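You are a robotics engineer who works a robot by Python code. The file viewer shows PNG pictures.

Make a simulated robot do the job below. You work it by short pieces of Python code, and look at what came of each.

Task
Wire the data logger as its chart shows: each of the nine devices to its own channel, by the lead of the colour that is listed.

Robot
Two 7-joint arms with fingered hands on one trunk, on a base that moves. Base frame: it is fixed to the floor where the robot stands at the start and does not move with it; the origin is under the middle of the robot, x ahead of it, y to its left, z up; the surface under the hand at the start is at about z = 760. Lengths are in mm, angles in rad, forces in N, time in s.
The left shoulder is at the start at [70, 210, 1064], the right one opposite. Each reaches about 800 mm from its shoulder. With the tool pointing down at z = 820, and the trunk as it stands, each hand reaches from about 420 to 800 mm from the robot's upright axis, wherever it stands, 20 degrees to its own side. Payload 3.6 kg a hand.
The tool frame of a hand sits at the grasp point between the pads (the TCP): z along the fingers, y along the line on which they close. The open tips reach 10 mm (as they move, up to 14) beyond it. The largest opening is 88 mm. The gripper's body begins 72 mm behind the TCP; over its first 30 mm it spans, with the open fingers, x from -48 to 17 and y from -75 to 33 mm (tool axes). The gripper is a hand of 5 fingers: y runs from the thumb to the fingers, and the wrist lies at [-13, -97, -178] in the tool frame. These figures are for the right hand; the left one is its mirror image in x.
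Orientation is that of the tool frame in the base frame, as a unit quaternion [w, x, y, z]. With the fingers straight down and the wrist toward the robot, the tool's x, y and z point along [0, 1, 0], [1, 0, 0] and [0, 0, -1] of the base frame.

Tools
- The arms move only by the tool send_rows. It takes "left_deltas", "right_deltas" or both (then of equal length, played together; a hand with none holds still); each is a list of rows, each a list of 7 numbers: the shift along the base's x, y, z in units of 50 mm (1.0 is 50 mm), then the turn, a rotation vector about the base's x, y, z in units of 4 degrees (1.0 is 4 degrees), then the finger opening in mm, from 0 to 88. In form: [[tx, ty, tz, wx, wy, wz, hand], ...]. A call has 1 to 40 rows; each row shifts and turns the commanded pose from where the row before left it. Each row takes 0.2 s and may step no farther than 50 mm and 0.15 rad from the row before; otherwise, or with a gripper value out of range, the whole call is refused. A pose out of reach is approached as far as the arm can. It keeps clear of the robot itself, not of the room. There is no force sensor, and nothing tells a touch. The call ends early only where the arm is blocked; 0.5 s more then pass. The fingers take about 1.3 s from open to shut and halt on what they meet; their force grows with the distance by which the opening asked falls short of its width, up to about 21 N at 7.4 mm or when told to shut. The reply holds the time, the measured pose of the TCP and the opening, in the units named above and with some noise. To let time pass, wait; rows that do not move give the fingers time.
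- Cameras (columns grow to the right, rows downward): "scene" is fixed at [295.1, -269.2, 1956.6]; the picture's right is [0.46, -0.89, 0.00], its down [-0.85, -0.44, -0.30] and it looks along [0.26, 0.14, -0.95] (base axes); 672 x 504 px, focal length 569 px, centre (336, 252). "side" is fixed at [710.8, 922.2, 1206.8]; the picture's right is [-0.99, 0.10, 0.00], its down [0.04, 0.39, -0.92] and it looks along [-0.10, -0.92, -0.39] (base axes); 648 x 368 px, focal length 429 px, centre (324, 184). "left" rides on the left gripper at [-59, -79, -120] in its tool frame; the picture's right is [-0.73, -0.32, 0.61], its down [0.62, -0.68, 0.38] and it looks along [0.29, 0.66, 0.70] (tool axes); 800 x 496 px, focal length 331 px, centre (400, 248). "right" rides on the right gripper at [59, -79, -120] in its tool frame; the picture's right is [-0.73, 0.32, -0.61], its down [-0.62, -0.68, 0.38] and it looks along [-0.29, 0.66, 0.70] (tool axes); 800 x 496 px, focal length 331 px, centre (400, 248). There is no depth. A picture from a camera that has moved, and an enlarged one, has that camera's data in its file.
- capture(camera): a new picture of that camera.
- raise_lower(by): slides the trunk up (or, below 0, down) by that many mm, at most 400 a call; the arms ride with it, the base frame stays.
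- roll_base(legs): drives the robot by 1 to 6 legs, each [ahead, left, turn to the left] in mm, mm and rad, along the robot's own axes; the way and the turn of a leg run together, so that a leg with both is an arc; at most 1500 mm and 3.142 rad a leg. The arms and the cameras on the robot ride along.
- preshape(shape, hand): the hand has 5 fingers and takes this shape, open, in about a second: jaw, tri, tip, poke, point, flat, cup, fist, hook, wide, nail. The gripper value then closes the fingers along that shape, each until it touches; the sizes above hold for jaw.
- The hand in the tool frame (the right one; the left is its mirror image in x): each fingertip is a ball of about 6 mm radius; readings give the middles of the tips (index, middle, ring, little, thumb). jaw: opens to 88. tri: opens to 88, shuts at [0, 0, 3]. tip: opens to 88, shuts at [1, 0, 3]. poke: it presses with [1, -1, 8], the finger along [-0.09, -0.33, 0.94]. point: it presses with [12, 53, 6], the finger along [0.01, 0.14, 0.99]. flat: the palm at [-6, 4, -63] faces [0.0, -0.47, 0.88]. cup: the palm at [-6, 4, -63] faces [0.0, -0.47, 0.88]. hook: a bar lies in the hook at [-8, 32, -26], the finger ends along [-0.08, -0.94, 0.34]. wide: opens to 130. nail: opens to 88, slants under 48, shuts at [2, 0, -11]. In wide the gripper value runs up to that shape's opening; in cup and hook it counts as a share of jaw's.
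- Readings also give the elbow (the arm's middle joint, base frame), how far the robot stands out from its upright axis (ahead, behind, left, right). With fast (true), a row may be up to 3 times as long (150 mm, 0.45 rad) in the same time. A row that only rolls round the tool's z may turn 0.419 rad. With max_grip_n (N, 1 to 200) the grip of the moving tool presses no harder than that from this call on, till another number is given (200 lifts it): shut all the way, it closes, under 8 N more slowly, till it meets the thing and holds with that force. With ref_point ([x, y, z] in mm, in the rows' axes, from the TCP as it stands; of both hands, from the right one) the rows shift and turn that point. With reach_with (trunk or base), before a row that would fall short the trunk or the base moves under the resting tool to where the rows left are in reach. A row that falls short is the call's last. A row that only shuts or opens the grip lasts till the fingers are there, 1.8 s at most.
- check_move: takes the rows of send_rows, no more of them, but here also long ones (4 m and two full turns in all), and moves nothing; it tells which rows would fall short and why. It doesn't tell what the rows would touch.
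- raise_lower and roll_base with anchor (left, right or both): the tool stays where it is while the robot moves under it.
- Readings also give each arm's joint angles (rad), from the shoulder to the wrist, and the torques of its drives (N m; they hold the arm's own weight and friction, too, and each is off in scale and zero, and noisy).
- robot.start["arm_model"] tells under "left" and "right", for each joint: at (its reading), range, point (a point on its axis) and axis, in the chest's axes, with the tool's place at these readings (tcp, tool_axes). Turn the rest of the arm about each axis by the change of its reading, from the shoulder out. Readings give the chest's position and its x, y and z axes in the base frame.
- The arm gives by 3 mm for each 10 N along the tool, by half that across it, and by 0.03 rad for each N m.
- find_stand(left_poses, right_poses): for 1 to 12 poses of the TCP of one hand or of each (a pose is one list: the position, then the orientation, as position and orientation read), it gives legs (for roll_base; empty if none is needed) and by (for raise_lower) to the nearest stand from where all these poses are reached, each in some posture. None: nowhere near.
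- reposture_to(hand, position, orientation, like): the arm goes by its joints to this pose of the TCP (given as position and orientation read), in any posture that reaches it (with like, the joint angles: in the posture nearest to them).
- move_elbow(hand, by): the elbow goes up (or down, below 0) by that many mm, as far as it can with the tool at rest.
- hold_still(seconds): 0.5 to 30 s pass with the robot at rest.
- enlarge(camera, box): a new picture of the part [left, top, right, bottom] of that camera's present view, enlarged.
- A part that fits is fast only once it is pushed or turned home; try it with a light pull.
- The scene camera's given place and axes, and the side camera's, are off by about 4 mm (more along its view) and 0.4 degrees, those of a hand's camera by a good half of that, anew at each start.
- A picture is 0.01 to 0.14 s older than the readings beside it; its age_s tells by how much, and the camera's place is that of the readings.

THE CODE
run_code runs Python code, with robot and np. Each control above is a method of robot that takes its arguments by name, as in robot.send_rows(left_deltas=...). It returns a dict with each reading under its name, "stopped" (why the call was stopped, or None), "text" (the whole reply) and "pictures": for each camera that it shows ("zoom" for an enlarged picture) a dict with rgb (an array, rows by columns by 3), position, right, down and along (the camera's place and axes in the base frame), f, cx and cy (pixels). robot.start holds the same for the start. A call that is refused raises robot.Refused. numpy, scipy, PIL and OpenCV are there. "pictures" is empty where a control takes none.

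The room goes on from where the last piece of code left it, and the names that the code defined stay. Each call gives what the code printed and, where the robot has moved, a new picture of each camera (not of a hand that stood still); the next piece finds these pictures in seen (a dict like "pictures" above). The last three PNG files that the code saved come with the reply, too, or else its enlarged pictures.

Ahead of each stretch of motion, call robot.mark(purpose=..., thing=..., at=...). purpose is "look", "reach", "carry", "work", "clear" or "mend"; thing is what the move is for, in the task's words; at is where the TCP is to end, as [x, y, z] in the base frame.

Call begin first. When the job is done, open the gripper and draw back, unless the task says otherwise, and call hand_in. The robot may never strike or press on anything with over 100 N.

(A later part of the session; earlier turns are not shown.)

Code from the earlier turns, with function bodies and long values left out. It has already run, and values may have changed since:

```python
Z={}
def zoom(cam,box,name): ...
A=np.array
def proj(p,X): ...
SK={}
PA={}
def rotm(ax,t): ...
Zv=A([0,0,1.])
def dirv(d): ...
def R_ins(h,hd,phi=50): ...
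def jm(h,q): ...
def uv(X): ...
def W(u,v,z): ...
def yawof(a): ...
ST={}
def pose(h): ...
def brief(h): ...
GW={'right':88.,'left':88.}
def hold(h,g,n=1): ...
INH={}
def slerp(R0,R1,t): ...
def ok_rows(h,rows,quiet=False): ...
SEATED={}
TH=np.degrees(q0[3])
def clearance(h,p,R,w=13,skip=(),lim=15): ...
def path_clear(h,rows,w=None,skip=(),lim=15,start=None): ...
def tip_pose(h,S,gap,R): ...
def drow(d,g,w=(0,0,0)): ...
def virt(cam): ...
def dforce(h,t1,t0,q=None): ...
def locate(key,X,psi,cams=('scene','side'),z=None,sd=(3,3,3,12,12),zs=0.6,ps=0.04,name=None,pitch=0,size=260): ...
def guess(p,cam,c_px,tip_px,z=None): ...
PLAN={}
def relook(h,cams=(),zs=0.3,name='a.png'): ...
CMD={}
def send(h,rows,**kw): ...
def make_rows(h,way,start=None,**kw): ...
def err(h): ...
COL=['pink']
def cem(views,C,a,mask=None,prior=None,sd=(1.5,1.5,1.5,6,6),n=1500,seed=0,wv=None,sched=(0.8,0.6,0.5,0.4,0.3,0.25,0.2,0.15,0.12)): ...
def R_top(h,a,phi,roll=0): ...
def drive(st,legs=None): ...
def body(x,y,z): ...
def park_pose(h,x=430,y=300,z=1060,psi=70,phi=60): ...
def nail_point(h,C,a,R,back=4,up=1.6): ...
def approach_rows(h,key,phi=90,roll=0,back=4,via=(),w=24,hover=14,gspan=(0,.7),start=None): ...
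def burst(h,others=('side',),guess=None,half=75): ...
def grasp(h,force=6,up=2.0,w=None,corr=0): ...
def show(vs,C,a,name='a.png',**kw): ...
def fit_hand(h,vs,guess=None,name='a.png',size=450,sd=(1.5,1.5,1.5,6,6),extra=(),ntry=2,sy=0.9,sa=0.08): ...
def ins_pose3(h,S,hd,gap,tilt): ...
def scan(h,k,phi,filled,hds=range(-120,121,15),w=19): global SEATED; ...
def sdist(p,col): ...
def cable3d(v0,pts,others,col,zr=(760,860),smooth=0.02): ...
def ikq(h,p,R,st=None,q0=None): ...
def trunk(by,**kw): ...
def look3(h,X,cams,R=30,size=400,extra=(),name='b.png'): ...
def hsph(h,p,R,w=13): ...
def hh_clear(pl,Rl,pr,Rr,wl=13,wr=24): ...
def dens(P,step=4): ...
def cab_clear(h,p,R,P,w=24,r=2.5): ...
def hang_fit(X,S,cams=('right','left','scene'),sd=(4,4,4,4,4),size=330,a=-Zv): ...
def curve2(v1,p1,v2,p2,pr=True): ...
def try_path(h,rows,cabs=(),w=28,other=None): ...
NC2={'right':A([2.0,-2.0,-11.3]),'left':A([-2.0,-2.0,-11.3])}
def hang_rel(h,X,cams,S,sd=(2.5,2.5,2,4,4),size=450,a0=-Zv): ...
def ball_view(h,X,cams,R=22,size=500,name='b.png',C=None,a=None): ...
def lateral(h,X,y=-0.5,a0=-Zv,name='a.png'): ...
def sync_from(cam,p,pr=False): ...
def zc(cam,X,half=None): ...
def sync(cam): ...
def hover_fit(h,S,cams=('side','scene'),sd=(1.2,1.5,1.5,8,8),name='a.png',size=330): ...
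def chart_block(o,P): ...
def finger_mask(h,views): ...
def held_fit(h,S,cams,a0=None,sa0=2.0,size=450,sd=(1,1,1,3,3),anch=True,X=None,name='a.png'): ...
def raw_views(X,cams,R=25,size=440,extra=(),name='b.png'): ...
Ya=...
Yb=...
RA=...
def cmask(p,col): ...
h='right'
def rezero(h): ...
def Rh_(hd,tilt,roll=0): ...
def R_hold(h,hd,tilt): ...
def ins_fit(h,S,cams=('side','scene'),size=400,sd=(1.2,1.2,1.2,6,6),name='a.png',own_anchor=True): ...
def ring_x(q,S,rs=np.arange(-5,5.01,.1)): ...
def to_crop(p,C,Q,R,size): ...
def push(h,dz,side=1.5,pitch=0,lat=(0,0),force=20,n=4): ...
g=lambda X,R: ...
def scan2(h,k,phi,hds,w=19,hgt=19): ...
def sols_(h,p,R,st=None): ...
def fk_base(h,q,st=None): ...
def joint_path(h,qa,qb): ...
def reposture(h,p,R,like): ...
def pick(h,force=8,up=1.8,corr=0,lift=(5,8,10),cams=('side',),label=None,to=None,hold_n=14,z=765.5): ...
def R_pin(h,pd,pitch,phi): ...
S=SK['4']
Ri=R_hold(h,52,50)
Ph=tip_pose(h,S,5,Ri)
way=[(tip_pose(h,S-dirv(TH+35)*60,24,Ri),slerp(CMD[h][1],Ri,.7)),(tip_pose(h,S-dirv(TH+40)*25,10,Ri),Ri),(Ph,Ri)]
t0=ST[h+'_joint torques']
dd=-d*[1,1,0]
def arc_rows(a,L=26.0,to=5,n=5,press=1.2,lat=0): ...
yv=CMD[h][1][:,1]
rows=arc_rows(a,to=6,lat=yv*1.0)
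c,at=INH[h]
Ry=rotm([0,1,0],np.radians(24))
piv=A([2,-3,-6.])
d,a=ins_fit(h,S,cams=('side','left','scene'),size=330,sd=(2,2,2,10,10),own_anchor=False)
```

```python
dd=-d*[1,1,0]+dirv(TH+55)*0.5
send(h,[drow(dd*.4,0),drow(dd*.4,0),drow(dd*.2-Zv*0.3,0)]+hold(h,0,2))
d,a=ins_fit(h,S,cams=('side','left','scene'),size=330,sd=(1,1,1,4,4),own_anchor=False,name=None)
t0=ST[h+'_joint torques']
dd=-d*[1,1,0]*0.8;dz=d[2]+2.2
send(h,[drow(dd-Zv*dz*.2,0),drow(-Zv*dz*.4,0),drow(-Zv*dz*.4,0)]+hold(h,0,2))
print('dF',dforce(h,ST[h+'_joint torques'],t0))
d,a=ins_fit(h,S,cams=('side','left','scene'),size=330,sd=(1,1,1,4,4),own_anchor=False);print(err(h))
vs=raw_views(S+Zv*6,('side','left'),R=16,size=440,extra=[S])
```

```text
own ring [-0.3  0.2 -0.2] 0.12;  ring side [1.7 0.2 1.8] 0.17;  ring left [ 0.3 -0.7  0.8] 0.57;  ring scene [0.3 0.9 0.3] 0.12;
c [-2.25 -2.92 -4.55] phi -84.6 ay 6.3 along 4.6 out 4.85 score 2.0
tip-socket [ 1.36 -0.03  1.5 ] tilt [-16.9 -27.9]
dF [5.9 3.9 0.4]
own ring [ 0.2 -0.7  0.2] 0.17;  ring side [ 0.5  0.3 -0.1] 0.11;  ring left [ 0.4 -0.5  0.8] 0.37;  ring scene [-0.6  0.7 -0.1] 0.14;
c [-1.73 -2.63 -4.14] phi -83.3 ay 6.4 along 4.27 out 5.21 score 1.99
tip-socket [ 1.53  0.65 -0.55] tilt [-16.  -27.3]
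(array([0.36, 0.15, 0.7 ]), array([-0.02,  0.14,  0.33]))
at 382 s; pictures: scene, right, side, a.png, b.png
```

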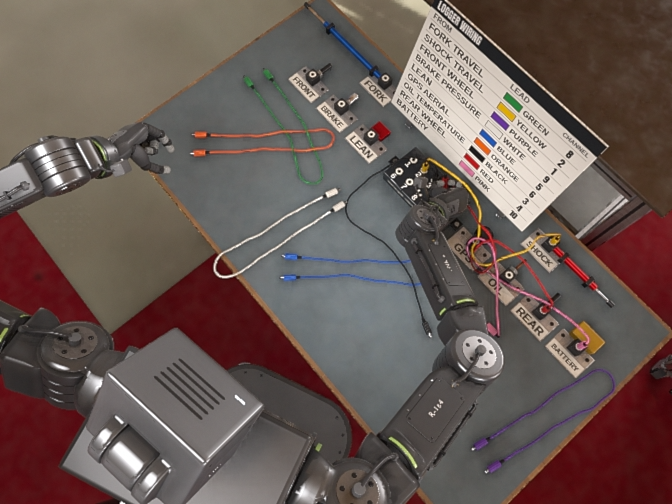

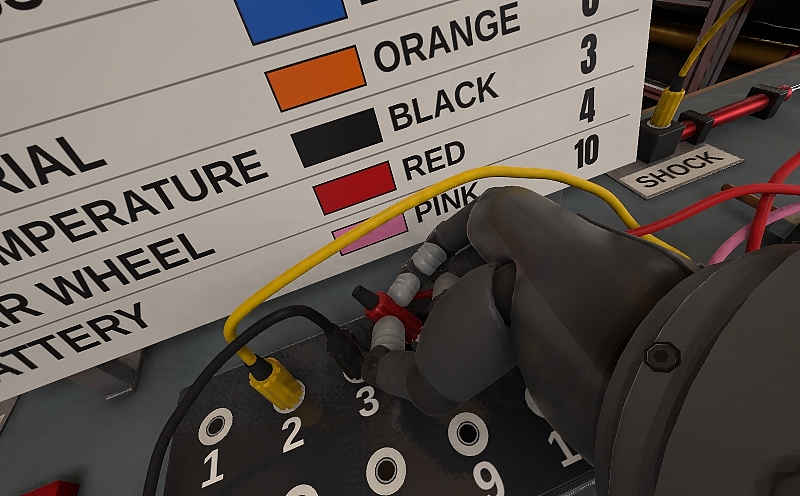

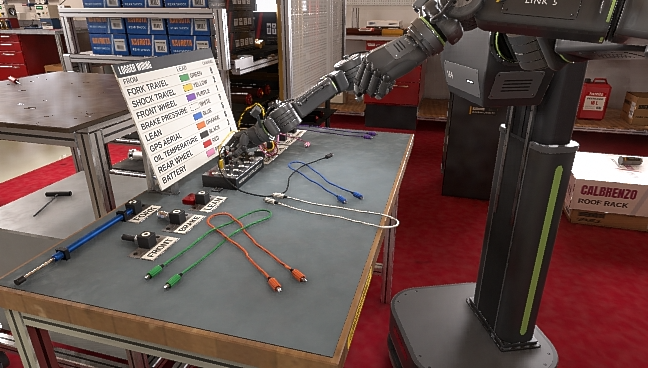

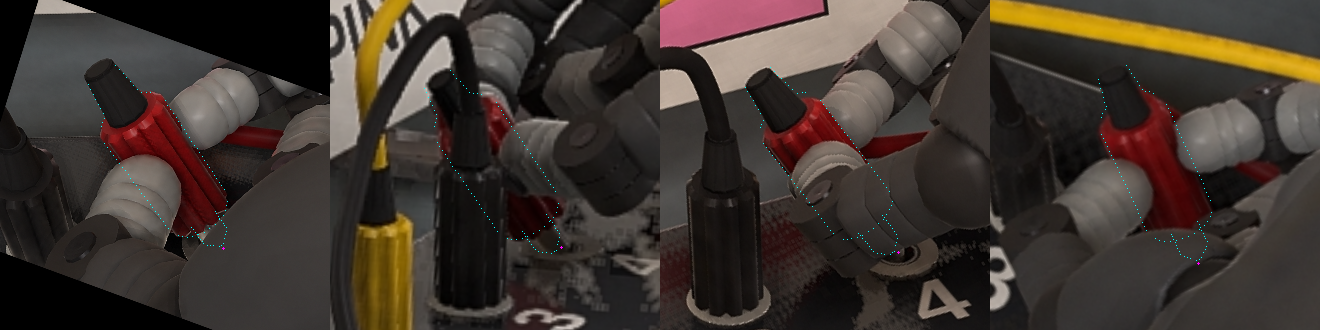

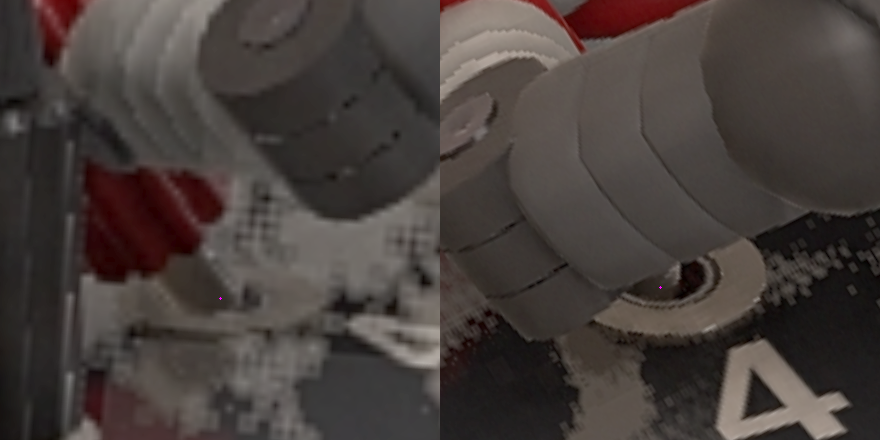

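```python
t0=ST[h+'_joint torques']
hz=a*[1,1,0];hz/=np.linalg.norm(hz);print(uv(hz*100))
rows=[drow(hz*2.2-Zv*0.8,0),drow(hz*2.6-Zv*0.2,0),drow(hz*2.8+Zv*0.3,0),drow(hz*2.8+Zv*0.3,0),drow(hz*2.6,0)]
send(h,rows+hold(h,0,2))
print('dF',dforce(h,ST[h+'_joint torques'],t0))
c,at=INH[h];Ry=rotm([0,1,0],np.radians(20));piv=A([2,-3,-6.]);INH[h]=(piv+Ry@(c-piv),Ry@at)
d,a=ins_fit(h,S,cams=('side','left','scene'),size=330,sd=(2,2,2,10,10),own_anchor=False);print(err(h),ST[h+'_fingertips'][0],ST[h+'_fingertips'][4])
```

```text
[-50.7 -86.2  -0. ]
dF [-1.2  0.5  2.7]
own ring [1.  1.2 0.6] 0.43;  ring side [-0.1 -0.1  0.1] 0.21;  ring left [ 0.4 -0.4  0.8] 0.25;  ring scene [-0.  -0.1 -0. ] 0.21;
c [-0.08 -2.54 -4.23] phi -57.8 ay 6.4 along 5.97 out 3.27 score 2.36
tip-socket [ 0.14 -0.06 -2.  ] tilt [-2.  -8.1]
(array([0.43, 2.78, 1.77]), array([0.22, 0.06, 0.36])) [3.7, 6.1, -9.0] [2.6, -13.3, -11.3]
at 384 s; pictures: scene, right, side, a.png
```

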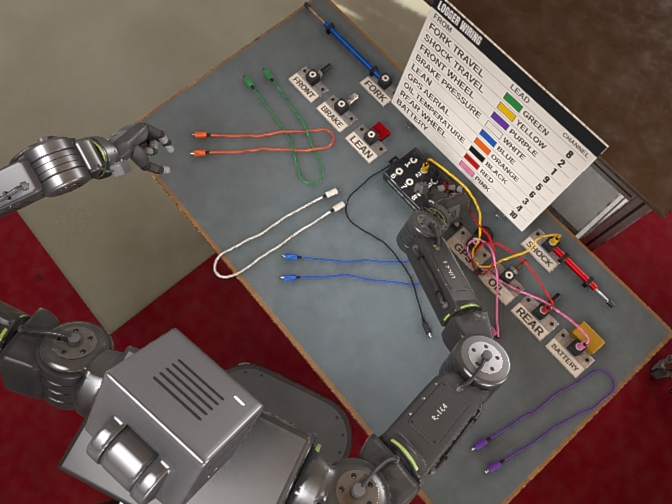

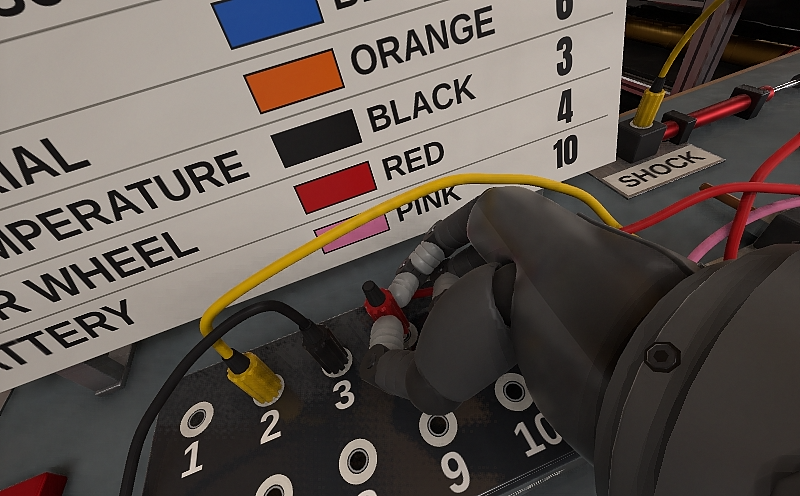

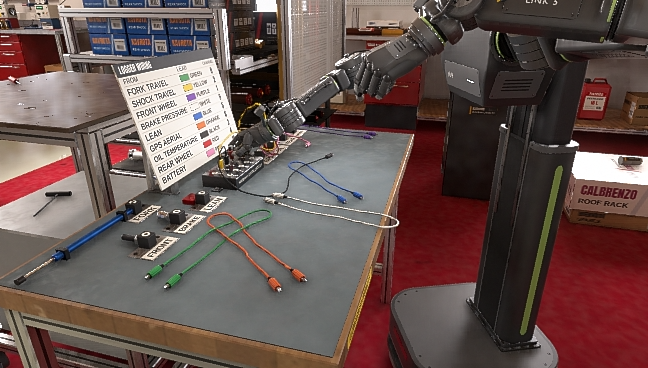

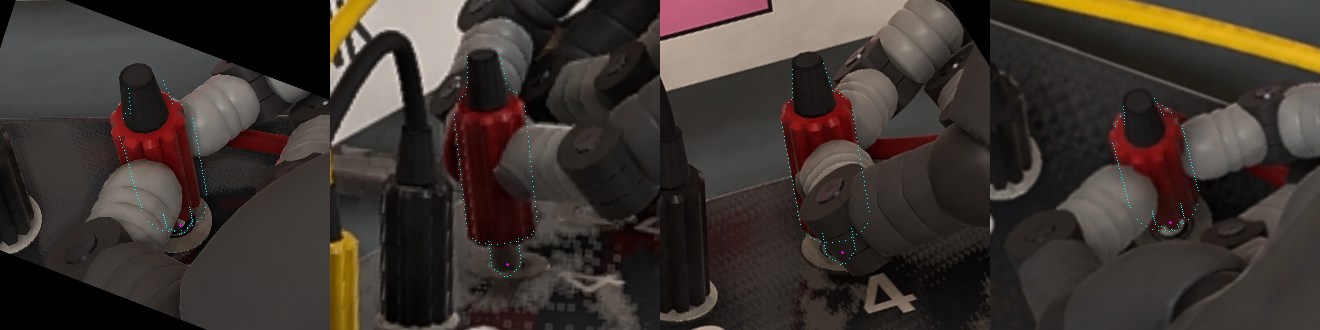

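```python
hz=a*[1,1,0]*26
send(h,[drow(hz*.5-Zv*.6,0),drow(hz*.4-Zv*.9,0)],max_grip_n=19)
push(h,8.3,side=1.5,force=20)
ring=[S+7.7*dirv(t) for t in range(0,360,30)]+[S]
vs=raw_views(S+Zv*16,('right','side','left'),R=25,size=440,extra=ring+[S+Zv*26]);print(err(h),ST[h+'_fingertips'][0],ST[h+'_fingertips'][4])
```

```text
dF [-0.2 -5.1 10.3] [-1.99  0.13  4.31]
(array([-1.26, -0.29,  5.52]), array([0.02, 0.04, 0.35])) [3.2, 4.9, -11.0] [3.8, -13.1, -9.9]
at 386 s; pictures: scene, right, side, b.png
```

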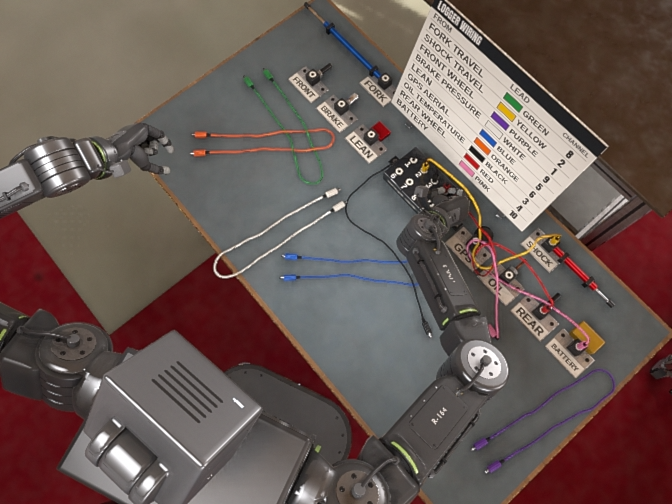

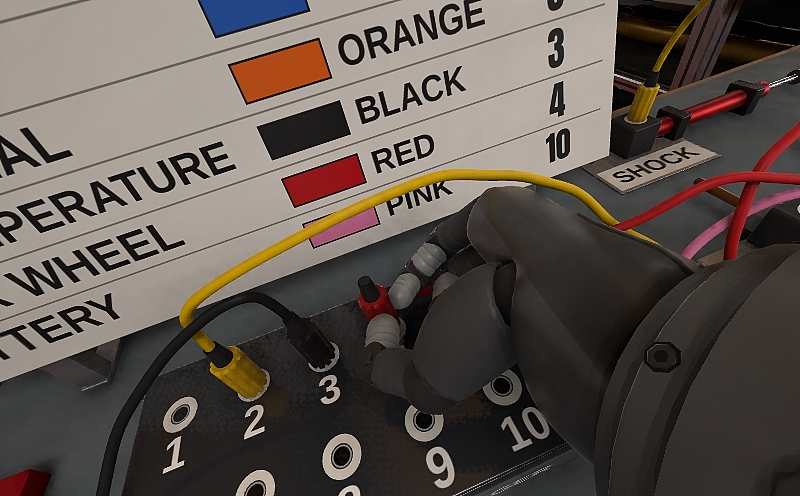

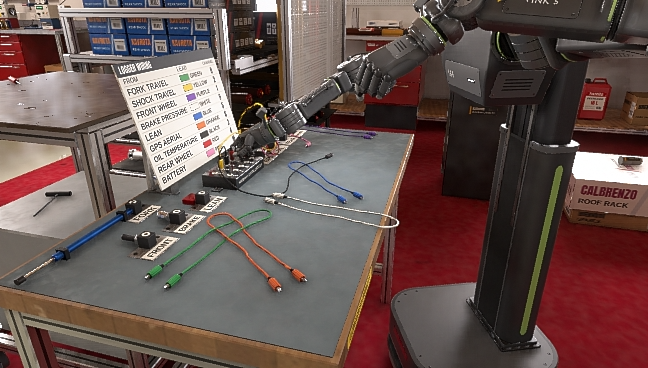

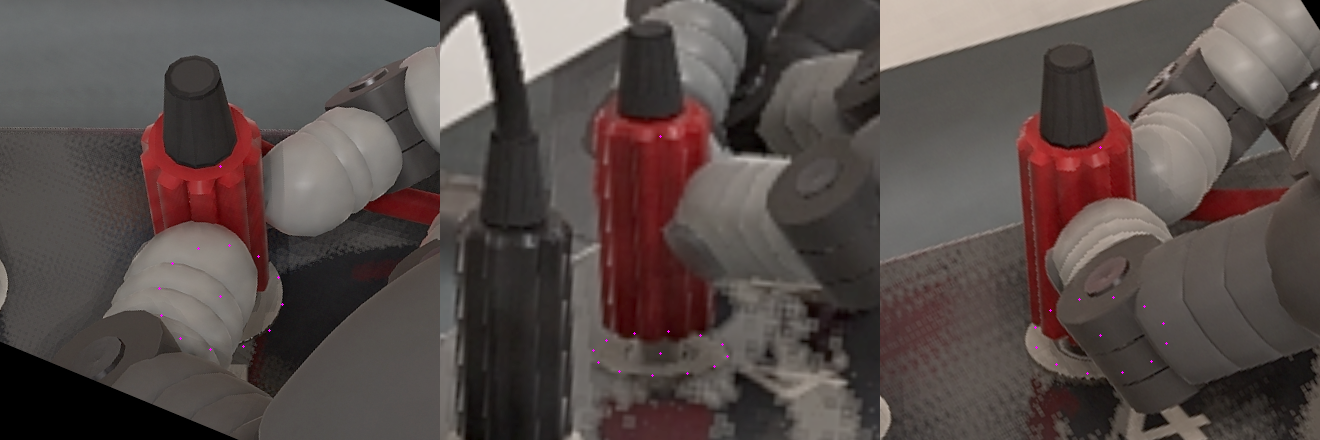

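```python
print(clearance(h,*pose(h),13),uv(pose(h)[0]+pose(h)[1]@NC2[h]-S))
pm,Rm=pose(h);p0,R0=CMD[h];e0=A([-0.6,0.5,0.5])
Rn=R_ins(h,TH+52,-46);f=dirv(TH+52)
G=S+Zv*22.5-f*0.8-Rn@NC2[h]-e0
robot.mark(purpose='mend',thing='red plug in channel 4, grip anew',at=G.tolist())
rows=[drow(pm-p0-e0,0),drow([0,0,0],19)]+make_rows(h,[(G,Rn)],start=(pm-e0,R0),grip=19,vmax=4,wmax=.04,nmin=2);
rows=[r[:6]+[19] if i else r for i,r in enumerate(rows)]
send(h,rows+hold(h,19,2));GW[h]=19
C,a=hang_rel(h,S+Zv*16.5,('right','side','left'),S,size=400,sd=(.8,.8,.8,2,2));print(err(h))
```

```text
{'logger': (3.0, 13)} [-3.3 -6.6 19.8]
tip-socket [-0.41  0.39 -4.94] tilt [-5.8  2.4]
1.97 c [ 0.42  1.   -7.04] M [  1.8  -0.2 -10.1] along 2.93 out 1.34
(array([-1.62,  1.34, -0.97]), array([-0.06, -0.16,  0.3 ]))
at 388 s; pictures: scene, right, side, a.png
```

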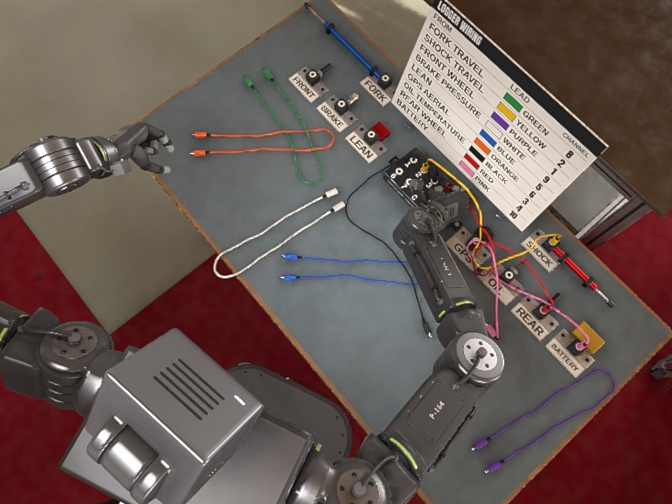

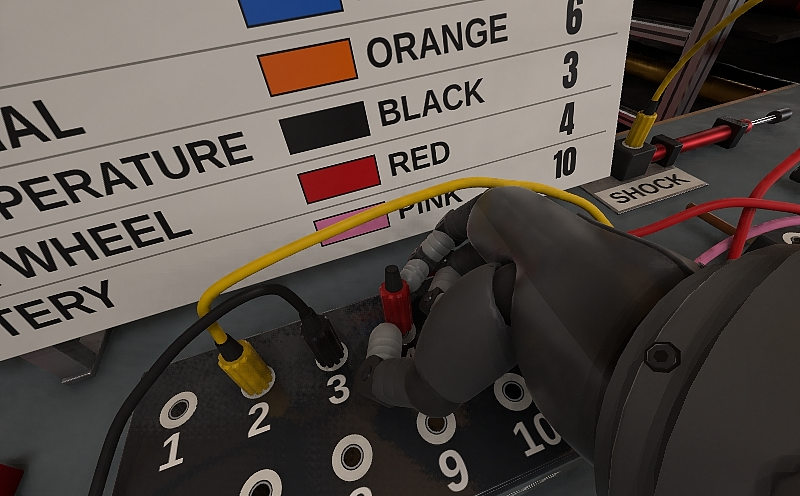

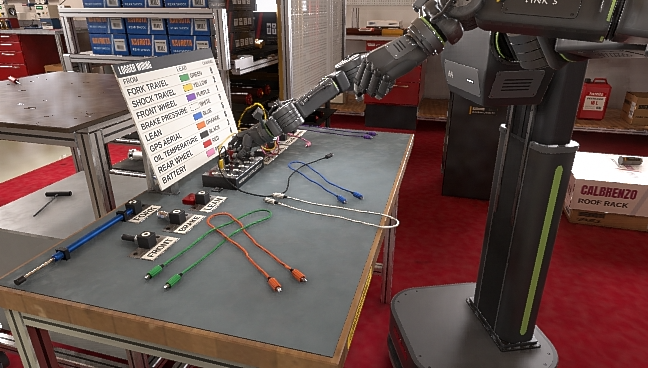

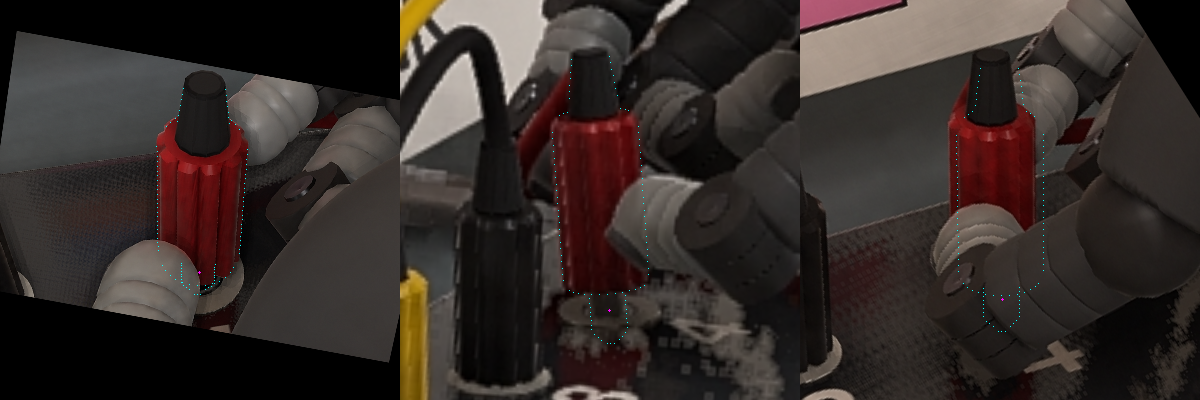

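```python
send(h,[drow(f*0.6+Zv*1.0,19),drow([0,0,0],0)],max_grip_n=16);GW[h]=0
robot.mark(purpose='work',thing='red plug into channel 4',at=(pose(h)[0]-Zv*4).tolist())
push(h,7.5,side=0.8,lat=(0.3,0.4),force=19)
vs=raw_views(S+Zv*16,('right','side','left'),R=25,size=440,extra=ring+[S+Zv*26]);print(err(h),ST[h+'_fingertips'][0],ST[h+'_fingertips'][4])
```

```text
dF [ 1.2 -0.4  8.5] [-2.03 -0.12  2.41]
(array([-0.07,  0.26,  2.91]), array([-0.05, -0.22,  0.13])) [2.8, 8.3, -10.4] [3.0, -12.1, -12.1]
at 392 s; pictures: scene, right, side, b.png
```

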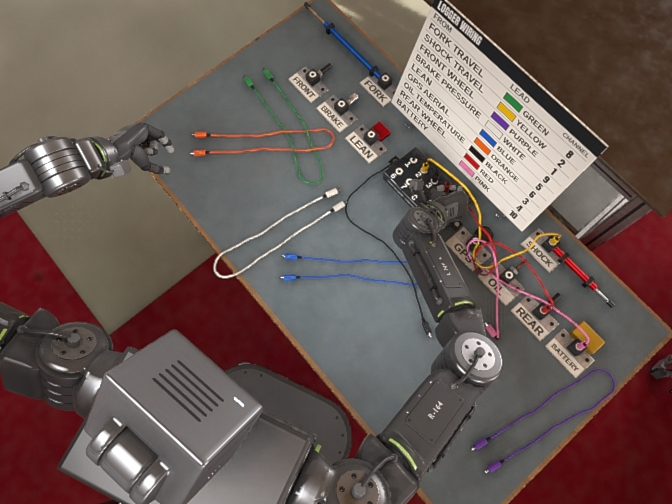

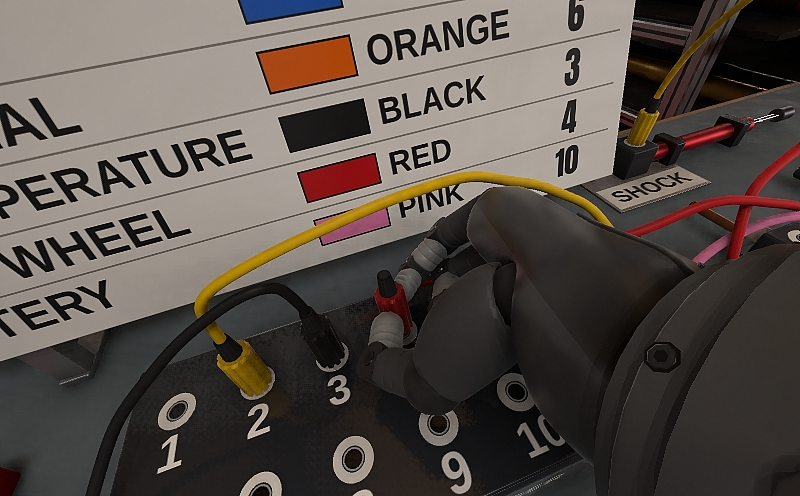

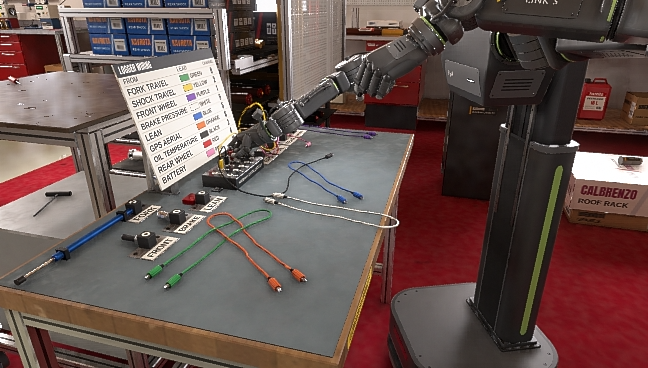

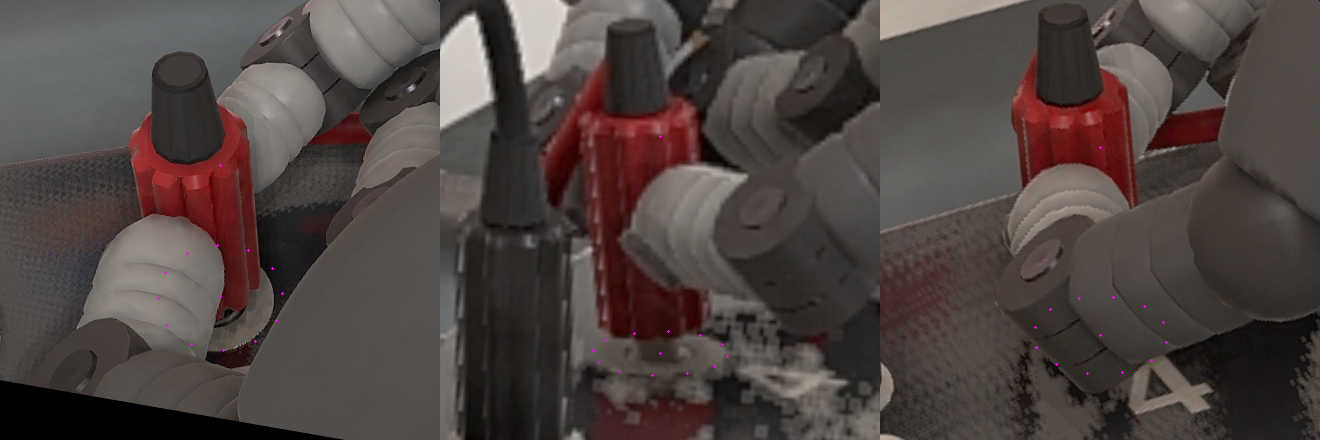

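```python
push(h,2.5,side=0,lat=(-2.1,-1.9),force=19,n=3)
vs=raw_views(S+Zv*16,('right','side','left'),R=25,size=440,extra=ring+[S+Zv*26]);print(err(h),ST[h+'_fingertips'][0],ST[h+'_fingertips'][4],clearance(h,*pose(h),13))
```

```text
dF [2.1 0.3 0.9] [-1.67  0.26  3.01]
(array([-0.04, -1.12,  2.7 ]), array([-0.02, -0.31,  0.1 ])) [2.8, 8.3, -10.4] [5.0, -11.3, -12.4] {'logger': (2.9, 13)}
at 393 s; pictures: scene, side, b.png
```

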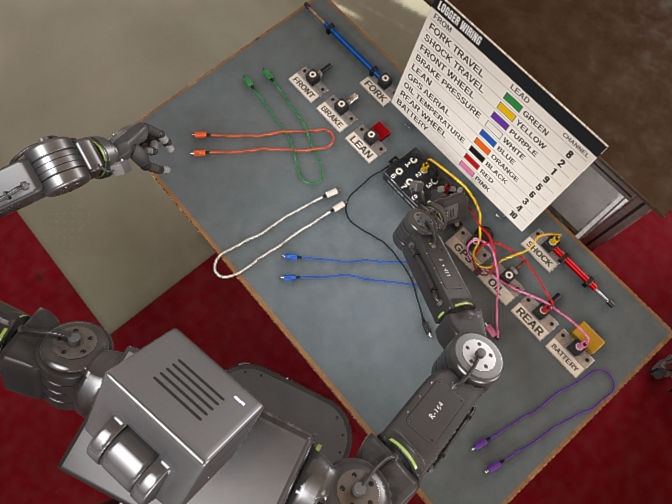

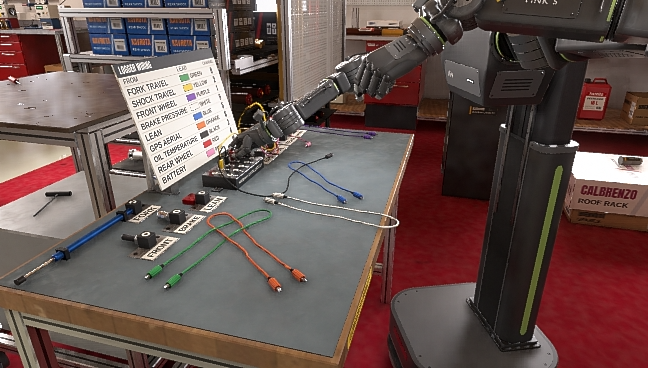

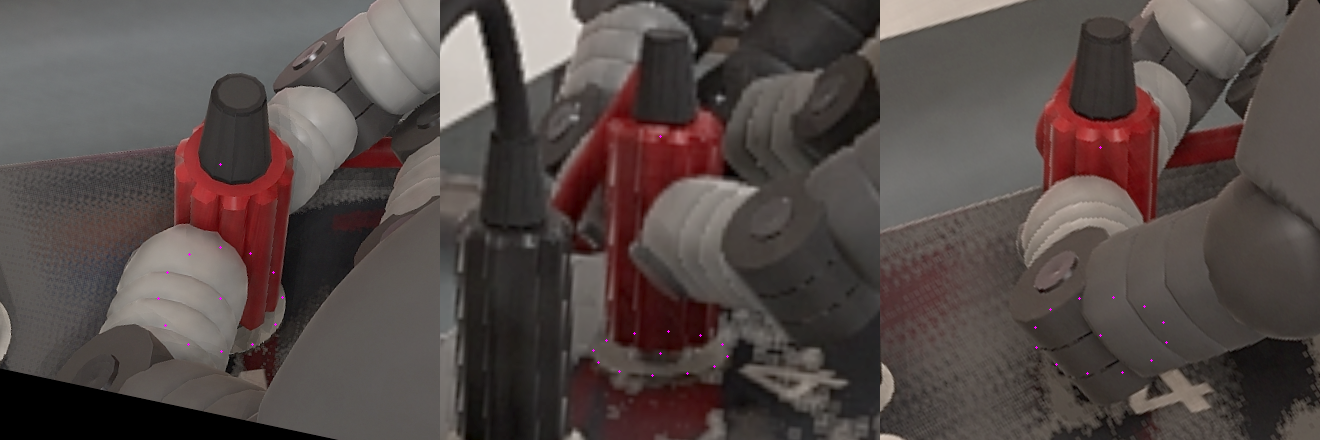

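```python
push(h,3.2,side=0.3,lat=(0.3,0.5),force=20,n=2,pitch=1.5)
vs=raw_views(S+Zv*16,('right','side','left'),R=25,size=440,extra=ring+[S+Zv*26]);print(err(h),ST[h+'_fingertips'][0],ST[h+'_fingertips'][4],clearance(h,*pose(h),13))
```

```text
dF [ 3.4 -0.5  2.4] [ 0.83 -1.13  5.38]
(array([1.48, 0.15, 4.04]), array([-0.32, -0.07,  0.09])) [2.8, 8.3, -10.4] [5.0, -11.3, -12.4] {'logger': (2.7, 13)}
at 394 s; pictures: scene, side, b.png
```

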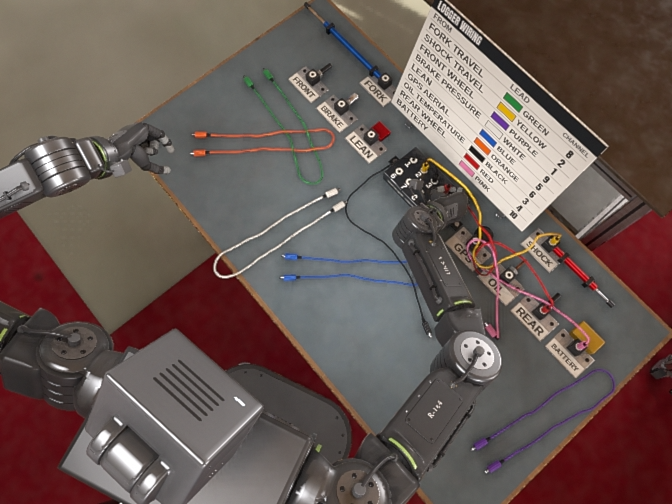

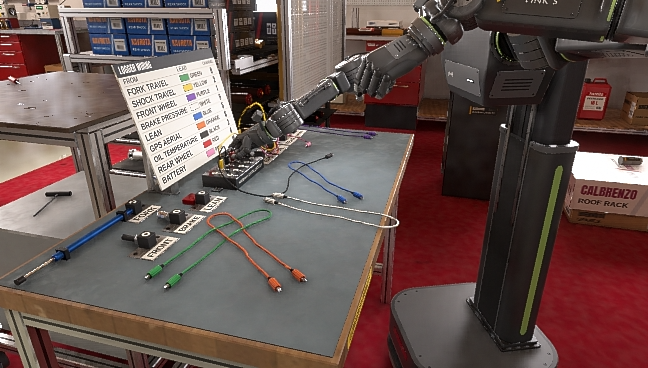

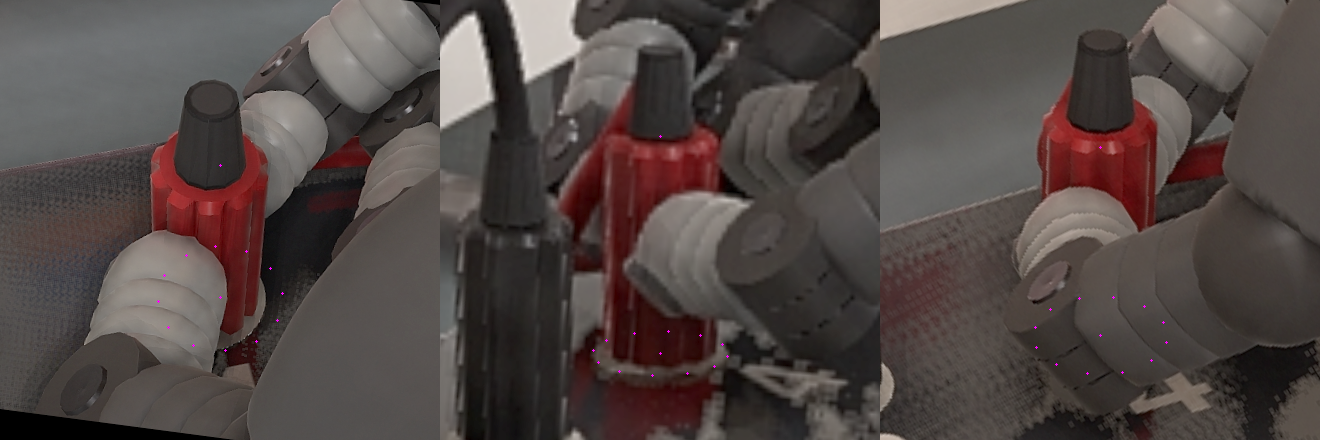

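```python
SEATED['4']='red'
def retreat(h,way_fn,w=21,w2=24,label='plug',vmax=32,sink=1.5):
    p0,R0=CMD[h];pm=pose(h)[0]-Zv*sink;f=R0[:,2]*[1,1,0];f/=np.linalg.norm(f);way=way_fn(pm,R0,f);GW[h]=w
    rows=[drow(pm-p0,0),drow([0,0,0],w)]+make_rows(h,way,start=(pm,R0),grip=w2,vmax=vmax,gspan=(.5,.9))
    robot.mark(purpose='clear',thing=label,at=way[-1][0].tolist())
    print(len(rows),path_clear(h,rows[2:],start=(pm,R0)))
    if ok_rows(h,rows): send(h,rows);GW[h]=w2;brief(h);return True
    GW[h]=0;return False
Rq=R_top(h,dirv(TH+150),90)
ok=retreat(h,lambda pm,R0,f:[(pm-f*20+Zv*9,R0),(pm-f*55+Zv*32,R0),(W(770,0,900),slerp(R0,Rq,.25)),(W(660,-240,960),Rq)],label='red plug in channel 4')
vs=raw_views(S+Zv*14,('side','left','scene'),extra=[S,S+Zv*26],size=330)
zoom('scene',[380,140,620,400],'s1')
p=virt('side');u0,v0=proj(p,W(840,-60,830))
zoom('side',[int(u0-60),int(v0-34),int(u0+60),int(v0+34)],'d1')
```

```text
21 {'logger': (6.8, 13, 0), 'plug4': (5.4, 17, 0)}
right [ 523.5 -466.8  960.5] w 24.2 q [ 1.45  1.83 -1.49  2.24  1.74 -0.89 -0.28] elb [ 176. -634. 1150.] tips [1.4, 18.7, -11.1] [1.5, -17.7, -11.7] t 398.9
at 399 s; pictures: scene, right, side, b.png, s1.png, d1.png
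```

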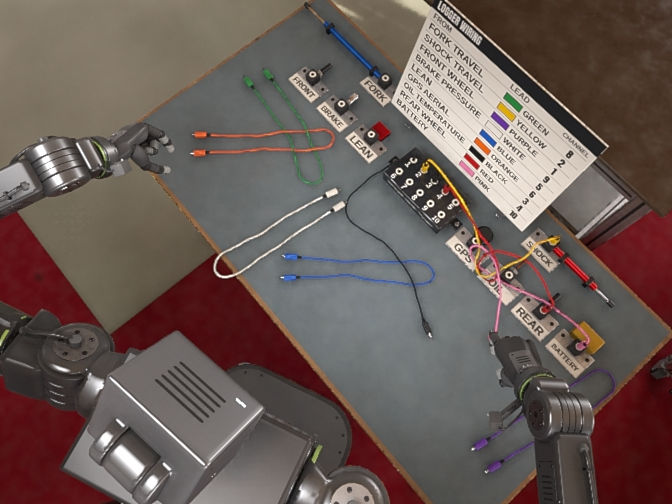

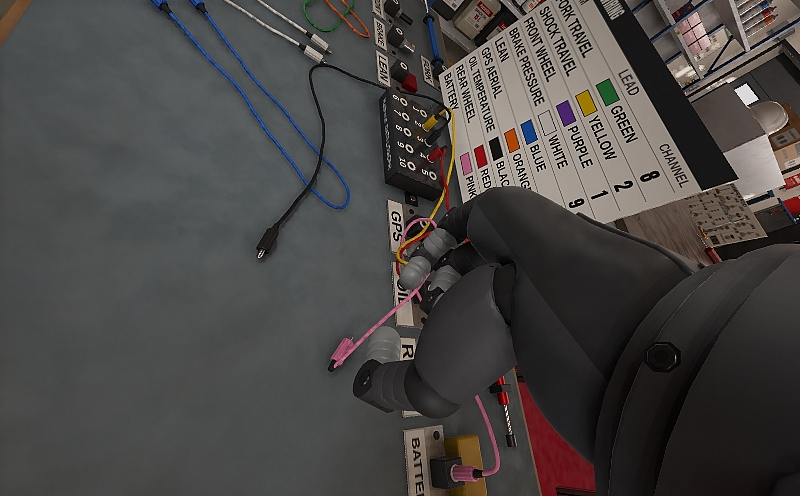

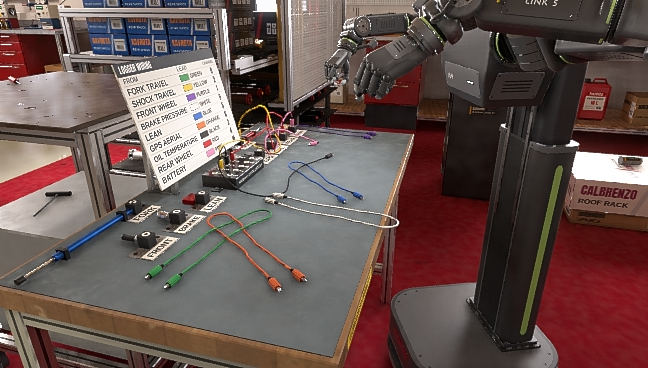

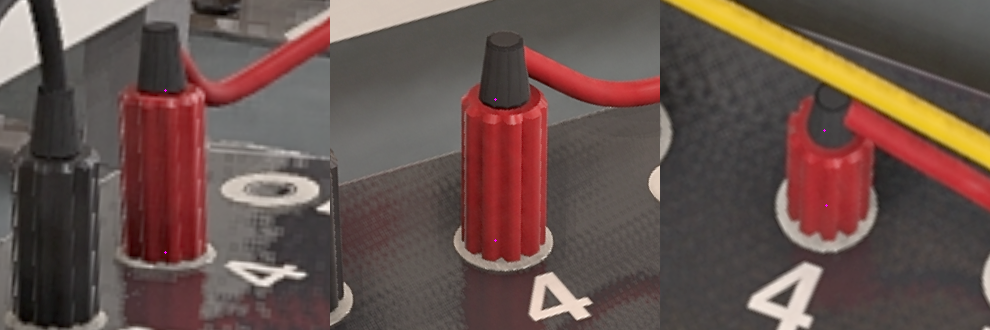

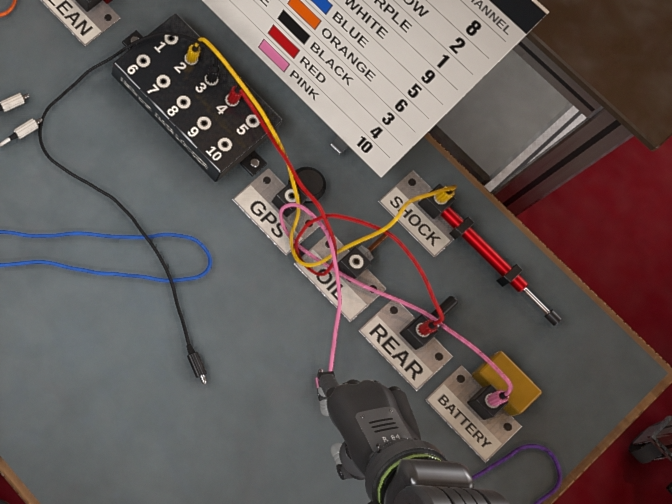

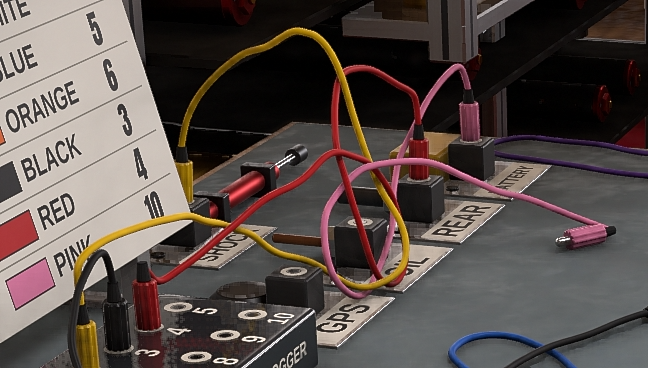

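```python
X,psi=guess(Z['s1'],'scene',(197,365),(206,383));COL[0]='black';kA=('black',0)
im=locate(kA,X,psi,cams=('scene','side','right'),name='b.png',sd=(2,2,1,6,6),size=260)
rezero(h);C,a=PA[kA]
Rk=R_top(h,a,65);Gk=nail_point(h,C,a,Rk,6)
q,e,P=ikq(h,Gk,Rk,q0=A(ST[h+'_joint angles']));print(np.round(q,2),e,jm(h,q).min())
rows=approach_rows(h,kA,65,0,back=6,via=[(W(630,-160,880),.65)],w=24,hover=14)
robot.mark(purpose='reach',thing='black plug',at=Gk.tolist())
if ok_rows(h,rows):
    send(h,rows+hold(h,24));GW[h]=24;brief(h)
    C,a=relook(h,cams=('side',));print(err(h))
```

```text
('black', 0) uv [ 655.  -114.1  764.6] psi(table) -110.6 pitch 0.3 score 2.61 319 0.06
sync right [0. 0. 0.] [-0. -0.  0.]
[ 1.58  0.41 -2.53  1.14  2.61 -1.38 -2.  ] 0.01481587971384615 0.032152132479754236
17 rows; path {'table': (14.4, 0, 16)} at grasp {'table': (0.3, 0)}
right [ 567.  -348.6  769.2] w 24.2 q [ 1.57  0.48 -2.43  1.19  2.5  -1.4  -1.93] elb [ 501. -442. 1118.] tips [1.4, 18.7, -11.1] [1.5, -17.7, -11.7] t 403.1
relook shift [ 0.7 -2.8 -0.3] dpsi 0.2 score 0.95 131
(array([-1.03, -1.93, -0.96]), array([-0.29, -0.13,  0.27]))
at 403 s; pictures: scene, right, side, b.png, a.png
```

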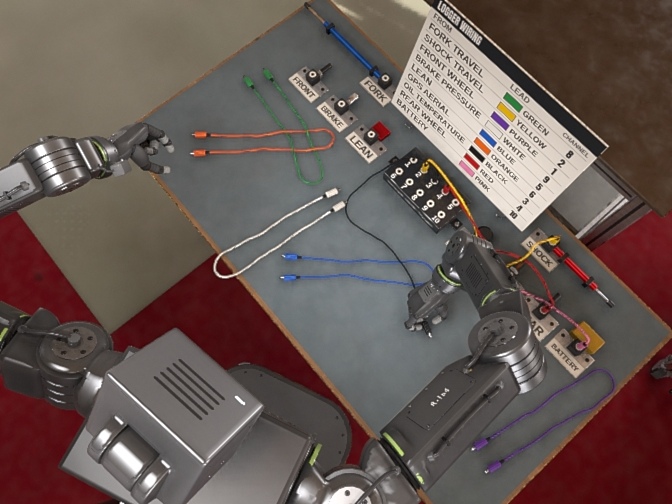

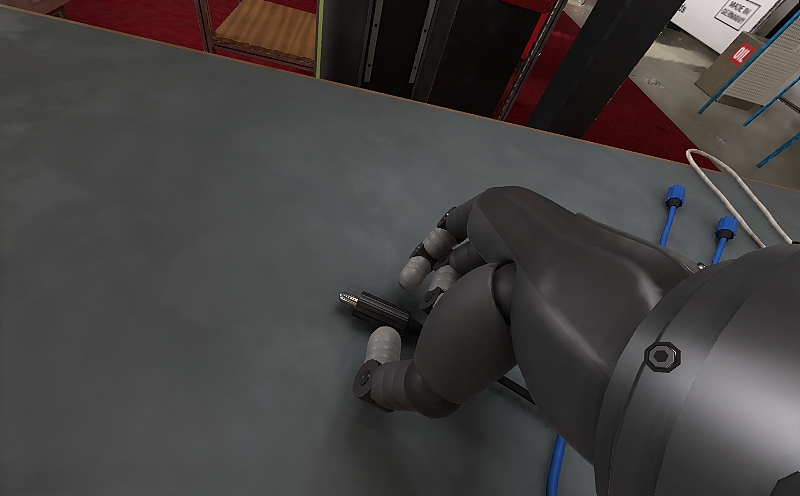

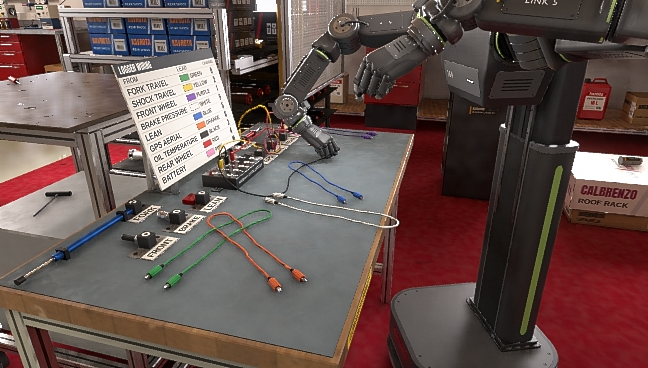

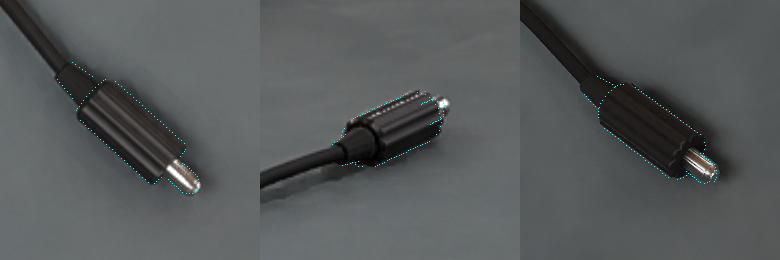

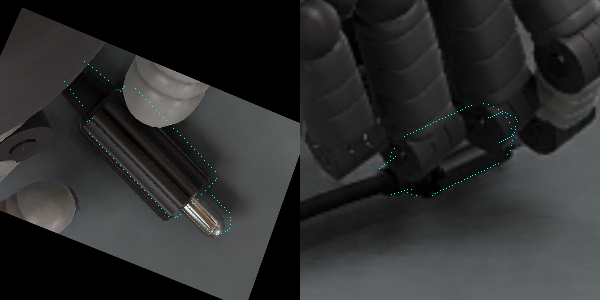

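```python
def relook(h,cams=(),zs=0.3,name='a.png',z=765.4):
    key=PLAN[h]['key'];C,a=PA[key];C=A([C[0],C[1],z]);a=a*[1,1,0];a/=np.linalg.norm(a);vs=[zc(h,C)]+[zc(c,C) for c in cams];m=finger_mask(h,vs)
    pr=lambda Cs,As:((Cs[:,2]-z)/zs)**2+((As[:,2])/0.02)**2+((As-a)**2).sum(1)/0.05**2
    C2,a2,s_=max((cem(vs,C,a,m,pr,sd=(1.8,1.8,1.8,3,3),seed=i) for i in range(4)),key=lambda o:o[2])
    print('relook shift',uv(C2-C),'dpsi',round(yawof(a2)-yawof(a),1),'score',round(s_,2)); show(vs,C2,a2,name,size=300); PLAN[h]['fit']=(C2,a2); return C2,a2
C,a=relook(h,name='b.png')
r=pick(h,label='black plug to OIL',to='OIL',cams=('scene',))
```

```text
relook shift [ 1.9 -1.9 -0. ] dpsi -0.3 score 0.62
sync right [0. 0. 0.] [-0.  0.  0.]
closed err [3.07 0.4  0.11] z [767.3 768.3] dF [ 0.3  0.6 -0.5]
right [ 571.7 -349.   756.4] w 7.4 q [ 1.53  0.46 -2.42  1.15  2.5  -1.39 -1.95] elb [ 502. -440. 1113.] tips [3.7, 8.5, -10.3] [2.6, -13.0, -11.8] t 405.9
c [ 7.67 -2.66 -6.15] phi 60.6 ay -3.6 along 6.83 out 2.11 score 1.64
at 408 s; pictures: scene, right, side, b.png, a.png
```

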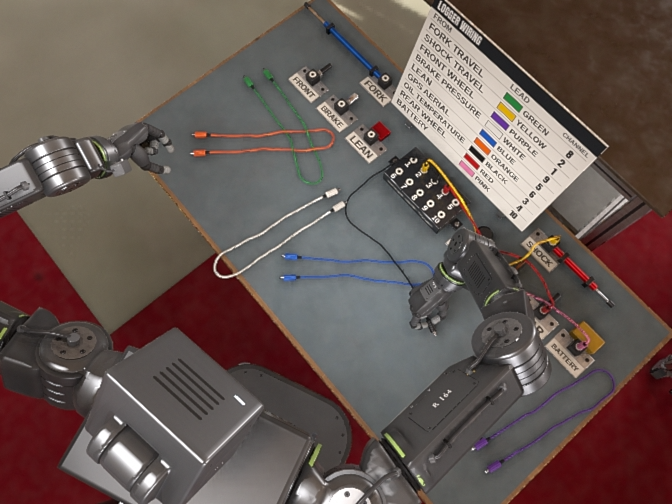

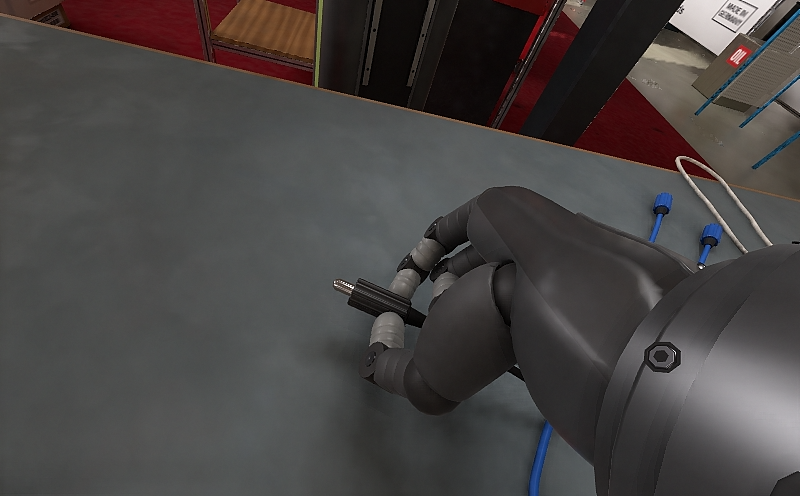

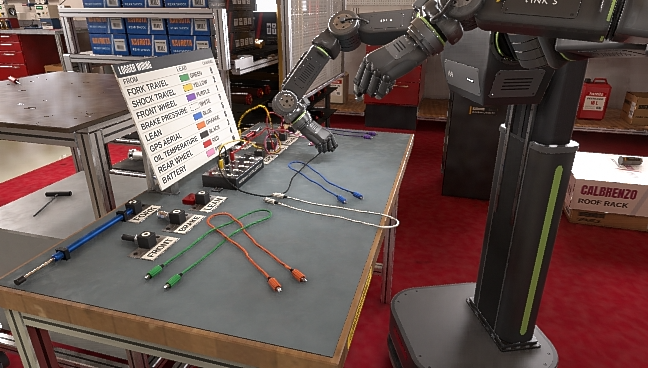

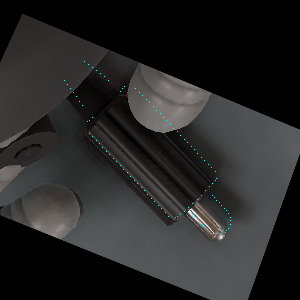

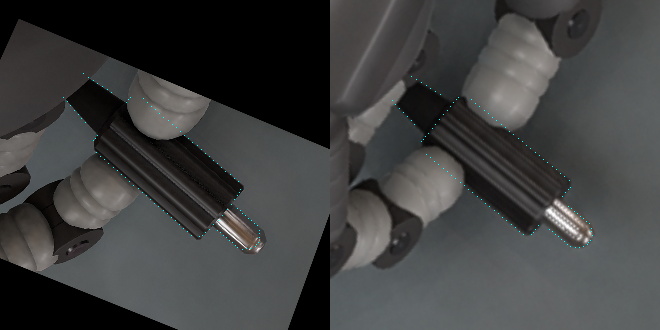

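```python
S=SK['OIL'];rezero(h)
Ri=R_hold(h,30,62)
way=[(W(645,-145,835),R_ins(h,TH+48,28)),(W(680,-225,885),R_ins(h,TH+26,40)),(W(765,-228,862),R_ins(h,TH+28,56)),(tip_pose(h,S-dirv(TH+45)*55,20,Ri),Ri)]
rows=make_rows(h,way,vmax=30)+hold(h,0,1);print(len(rows),path_clear(h,rows))
if ok_rows(h,rows): send(h,rows,max_grip_n=16)
brief(h)
C,a=held_fit(h,None,('side',),size=330,sd=(1.5,1.5,1.5,8,8))
p=virt('side');u0,v0=proj(p,W(830,-120,820))
zoom('side',[int(u0-54),int(v0-31),int(u0+54),int(v0+31)],'d1')
```

```text
sync right [ 0.   -0.09  0.  ] [ 0.  0. -0.]
21 {}
right hand would fall short: row 16, 17, 18, 19, 20 (row 16: joint 3, 5 at its end (1 is at the shoulder); short by 6.0 mm and 0.017 rad; another posture of the arm reaches the last pose; with reach_with the robot looks for a place from which the rows are in reach)
right fingertips at the last pose, as now bent (base frame): [[691.0, -466.0, 834.0], [665.0, -480.0, 862.0], [667.0, -483.0, 877.0], [669.0, -484.0, 888.0], [694.0, -485.0, 835.0]]
right [ 568.4 -348.6  780.5] w 6.2 q [ 1.59  0.49 -2.43  1.21  2.5  -1.4  -1.92] elb [ 499. -445. 1128.] tips [4.9, 7.5, -11.0] [0.6, -12.4, -11.7] t 407.2
c [ 8.28 -2.13 -6.05] phi 64.5 ay -0.1 along 7.27 out 2.4 score 0.93
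at 408 s; pictures: scene, side, a.png, d1.png
```

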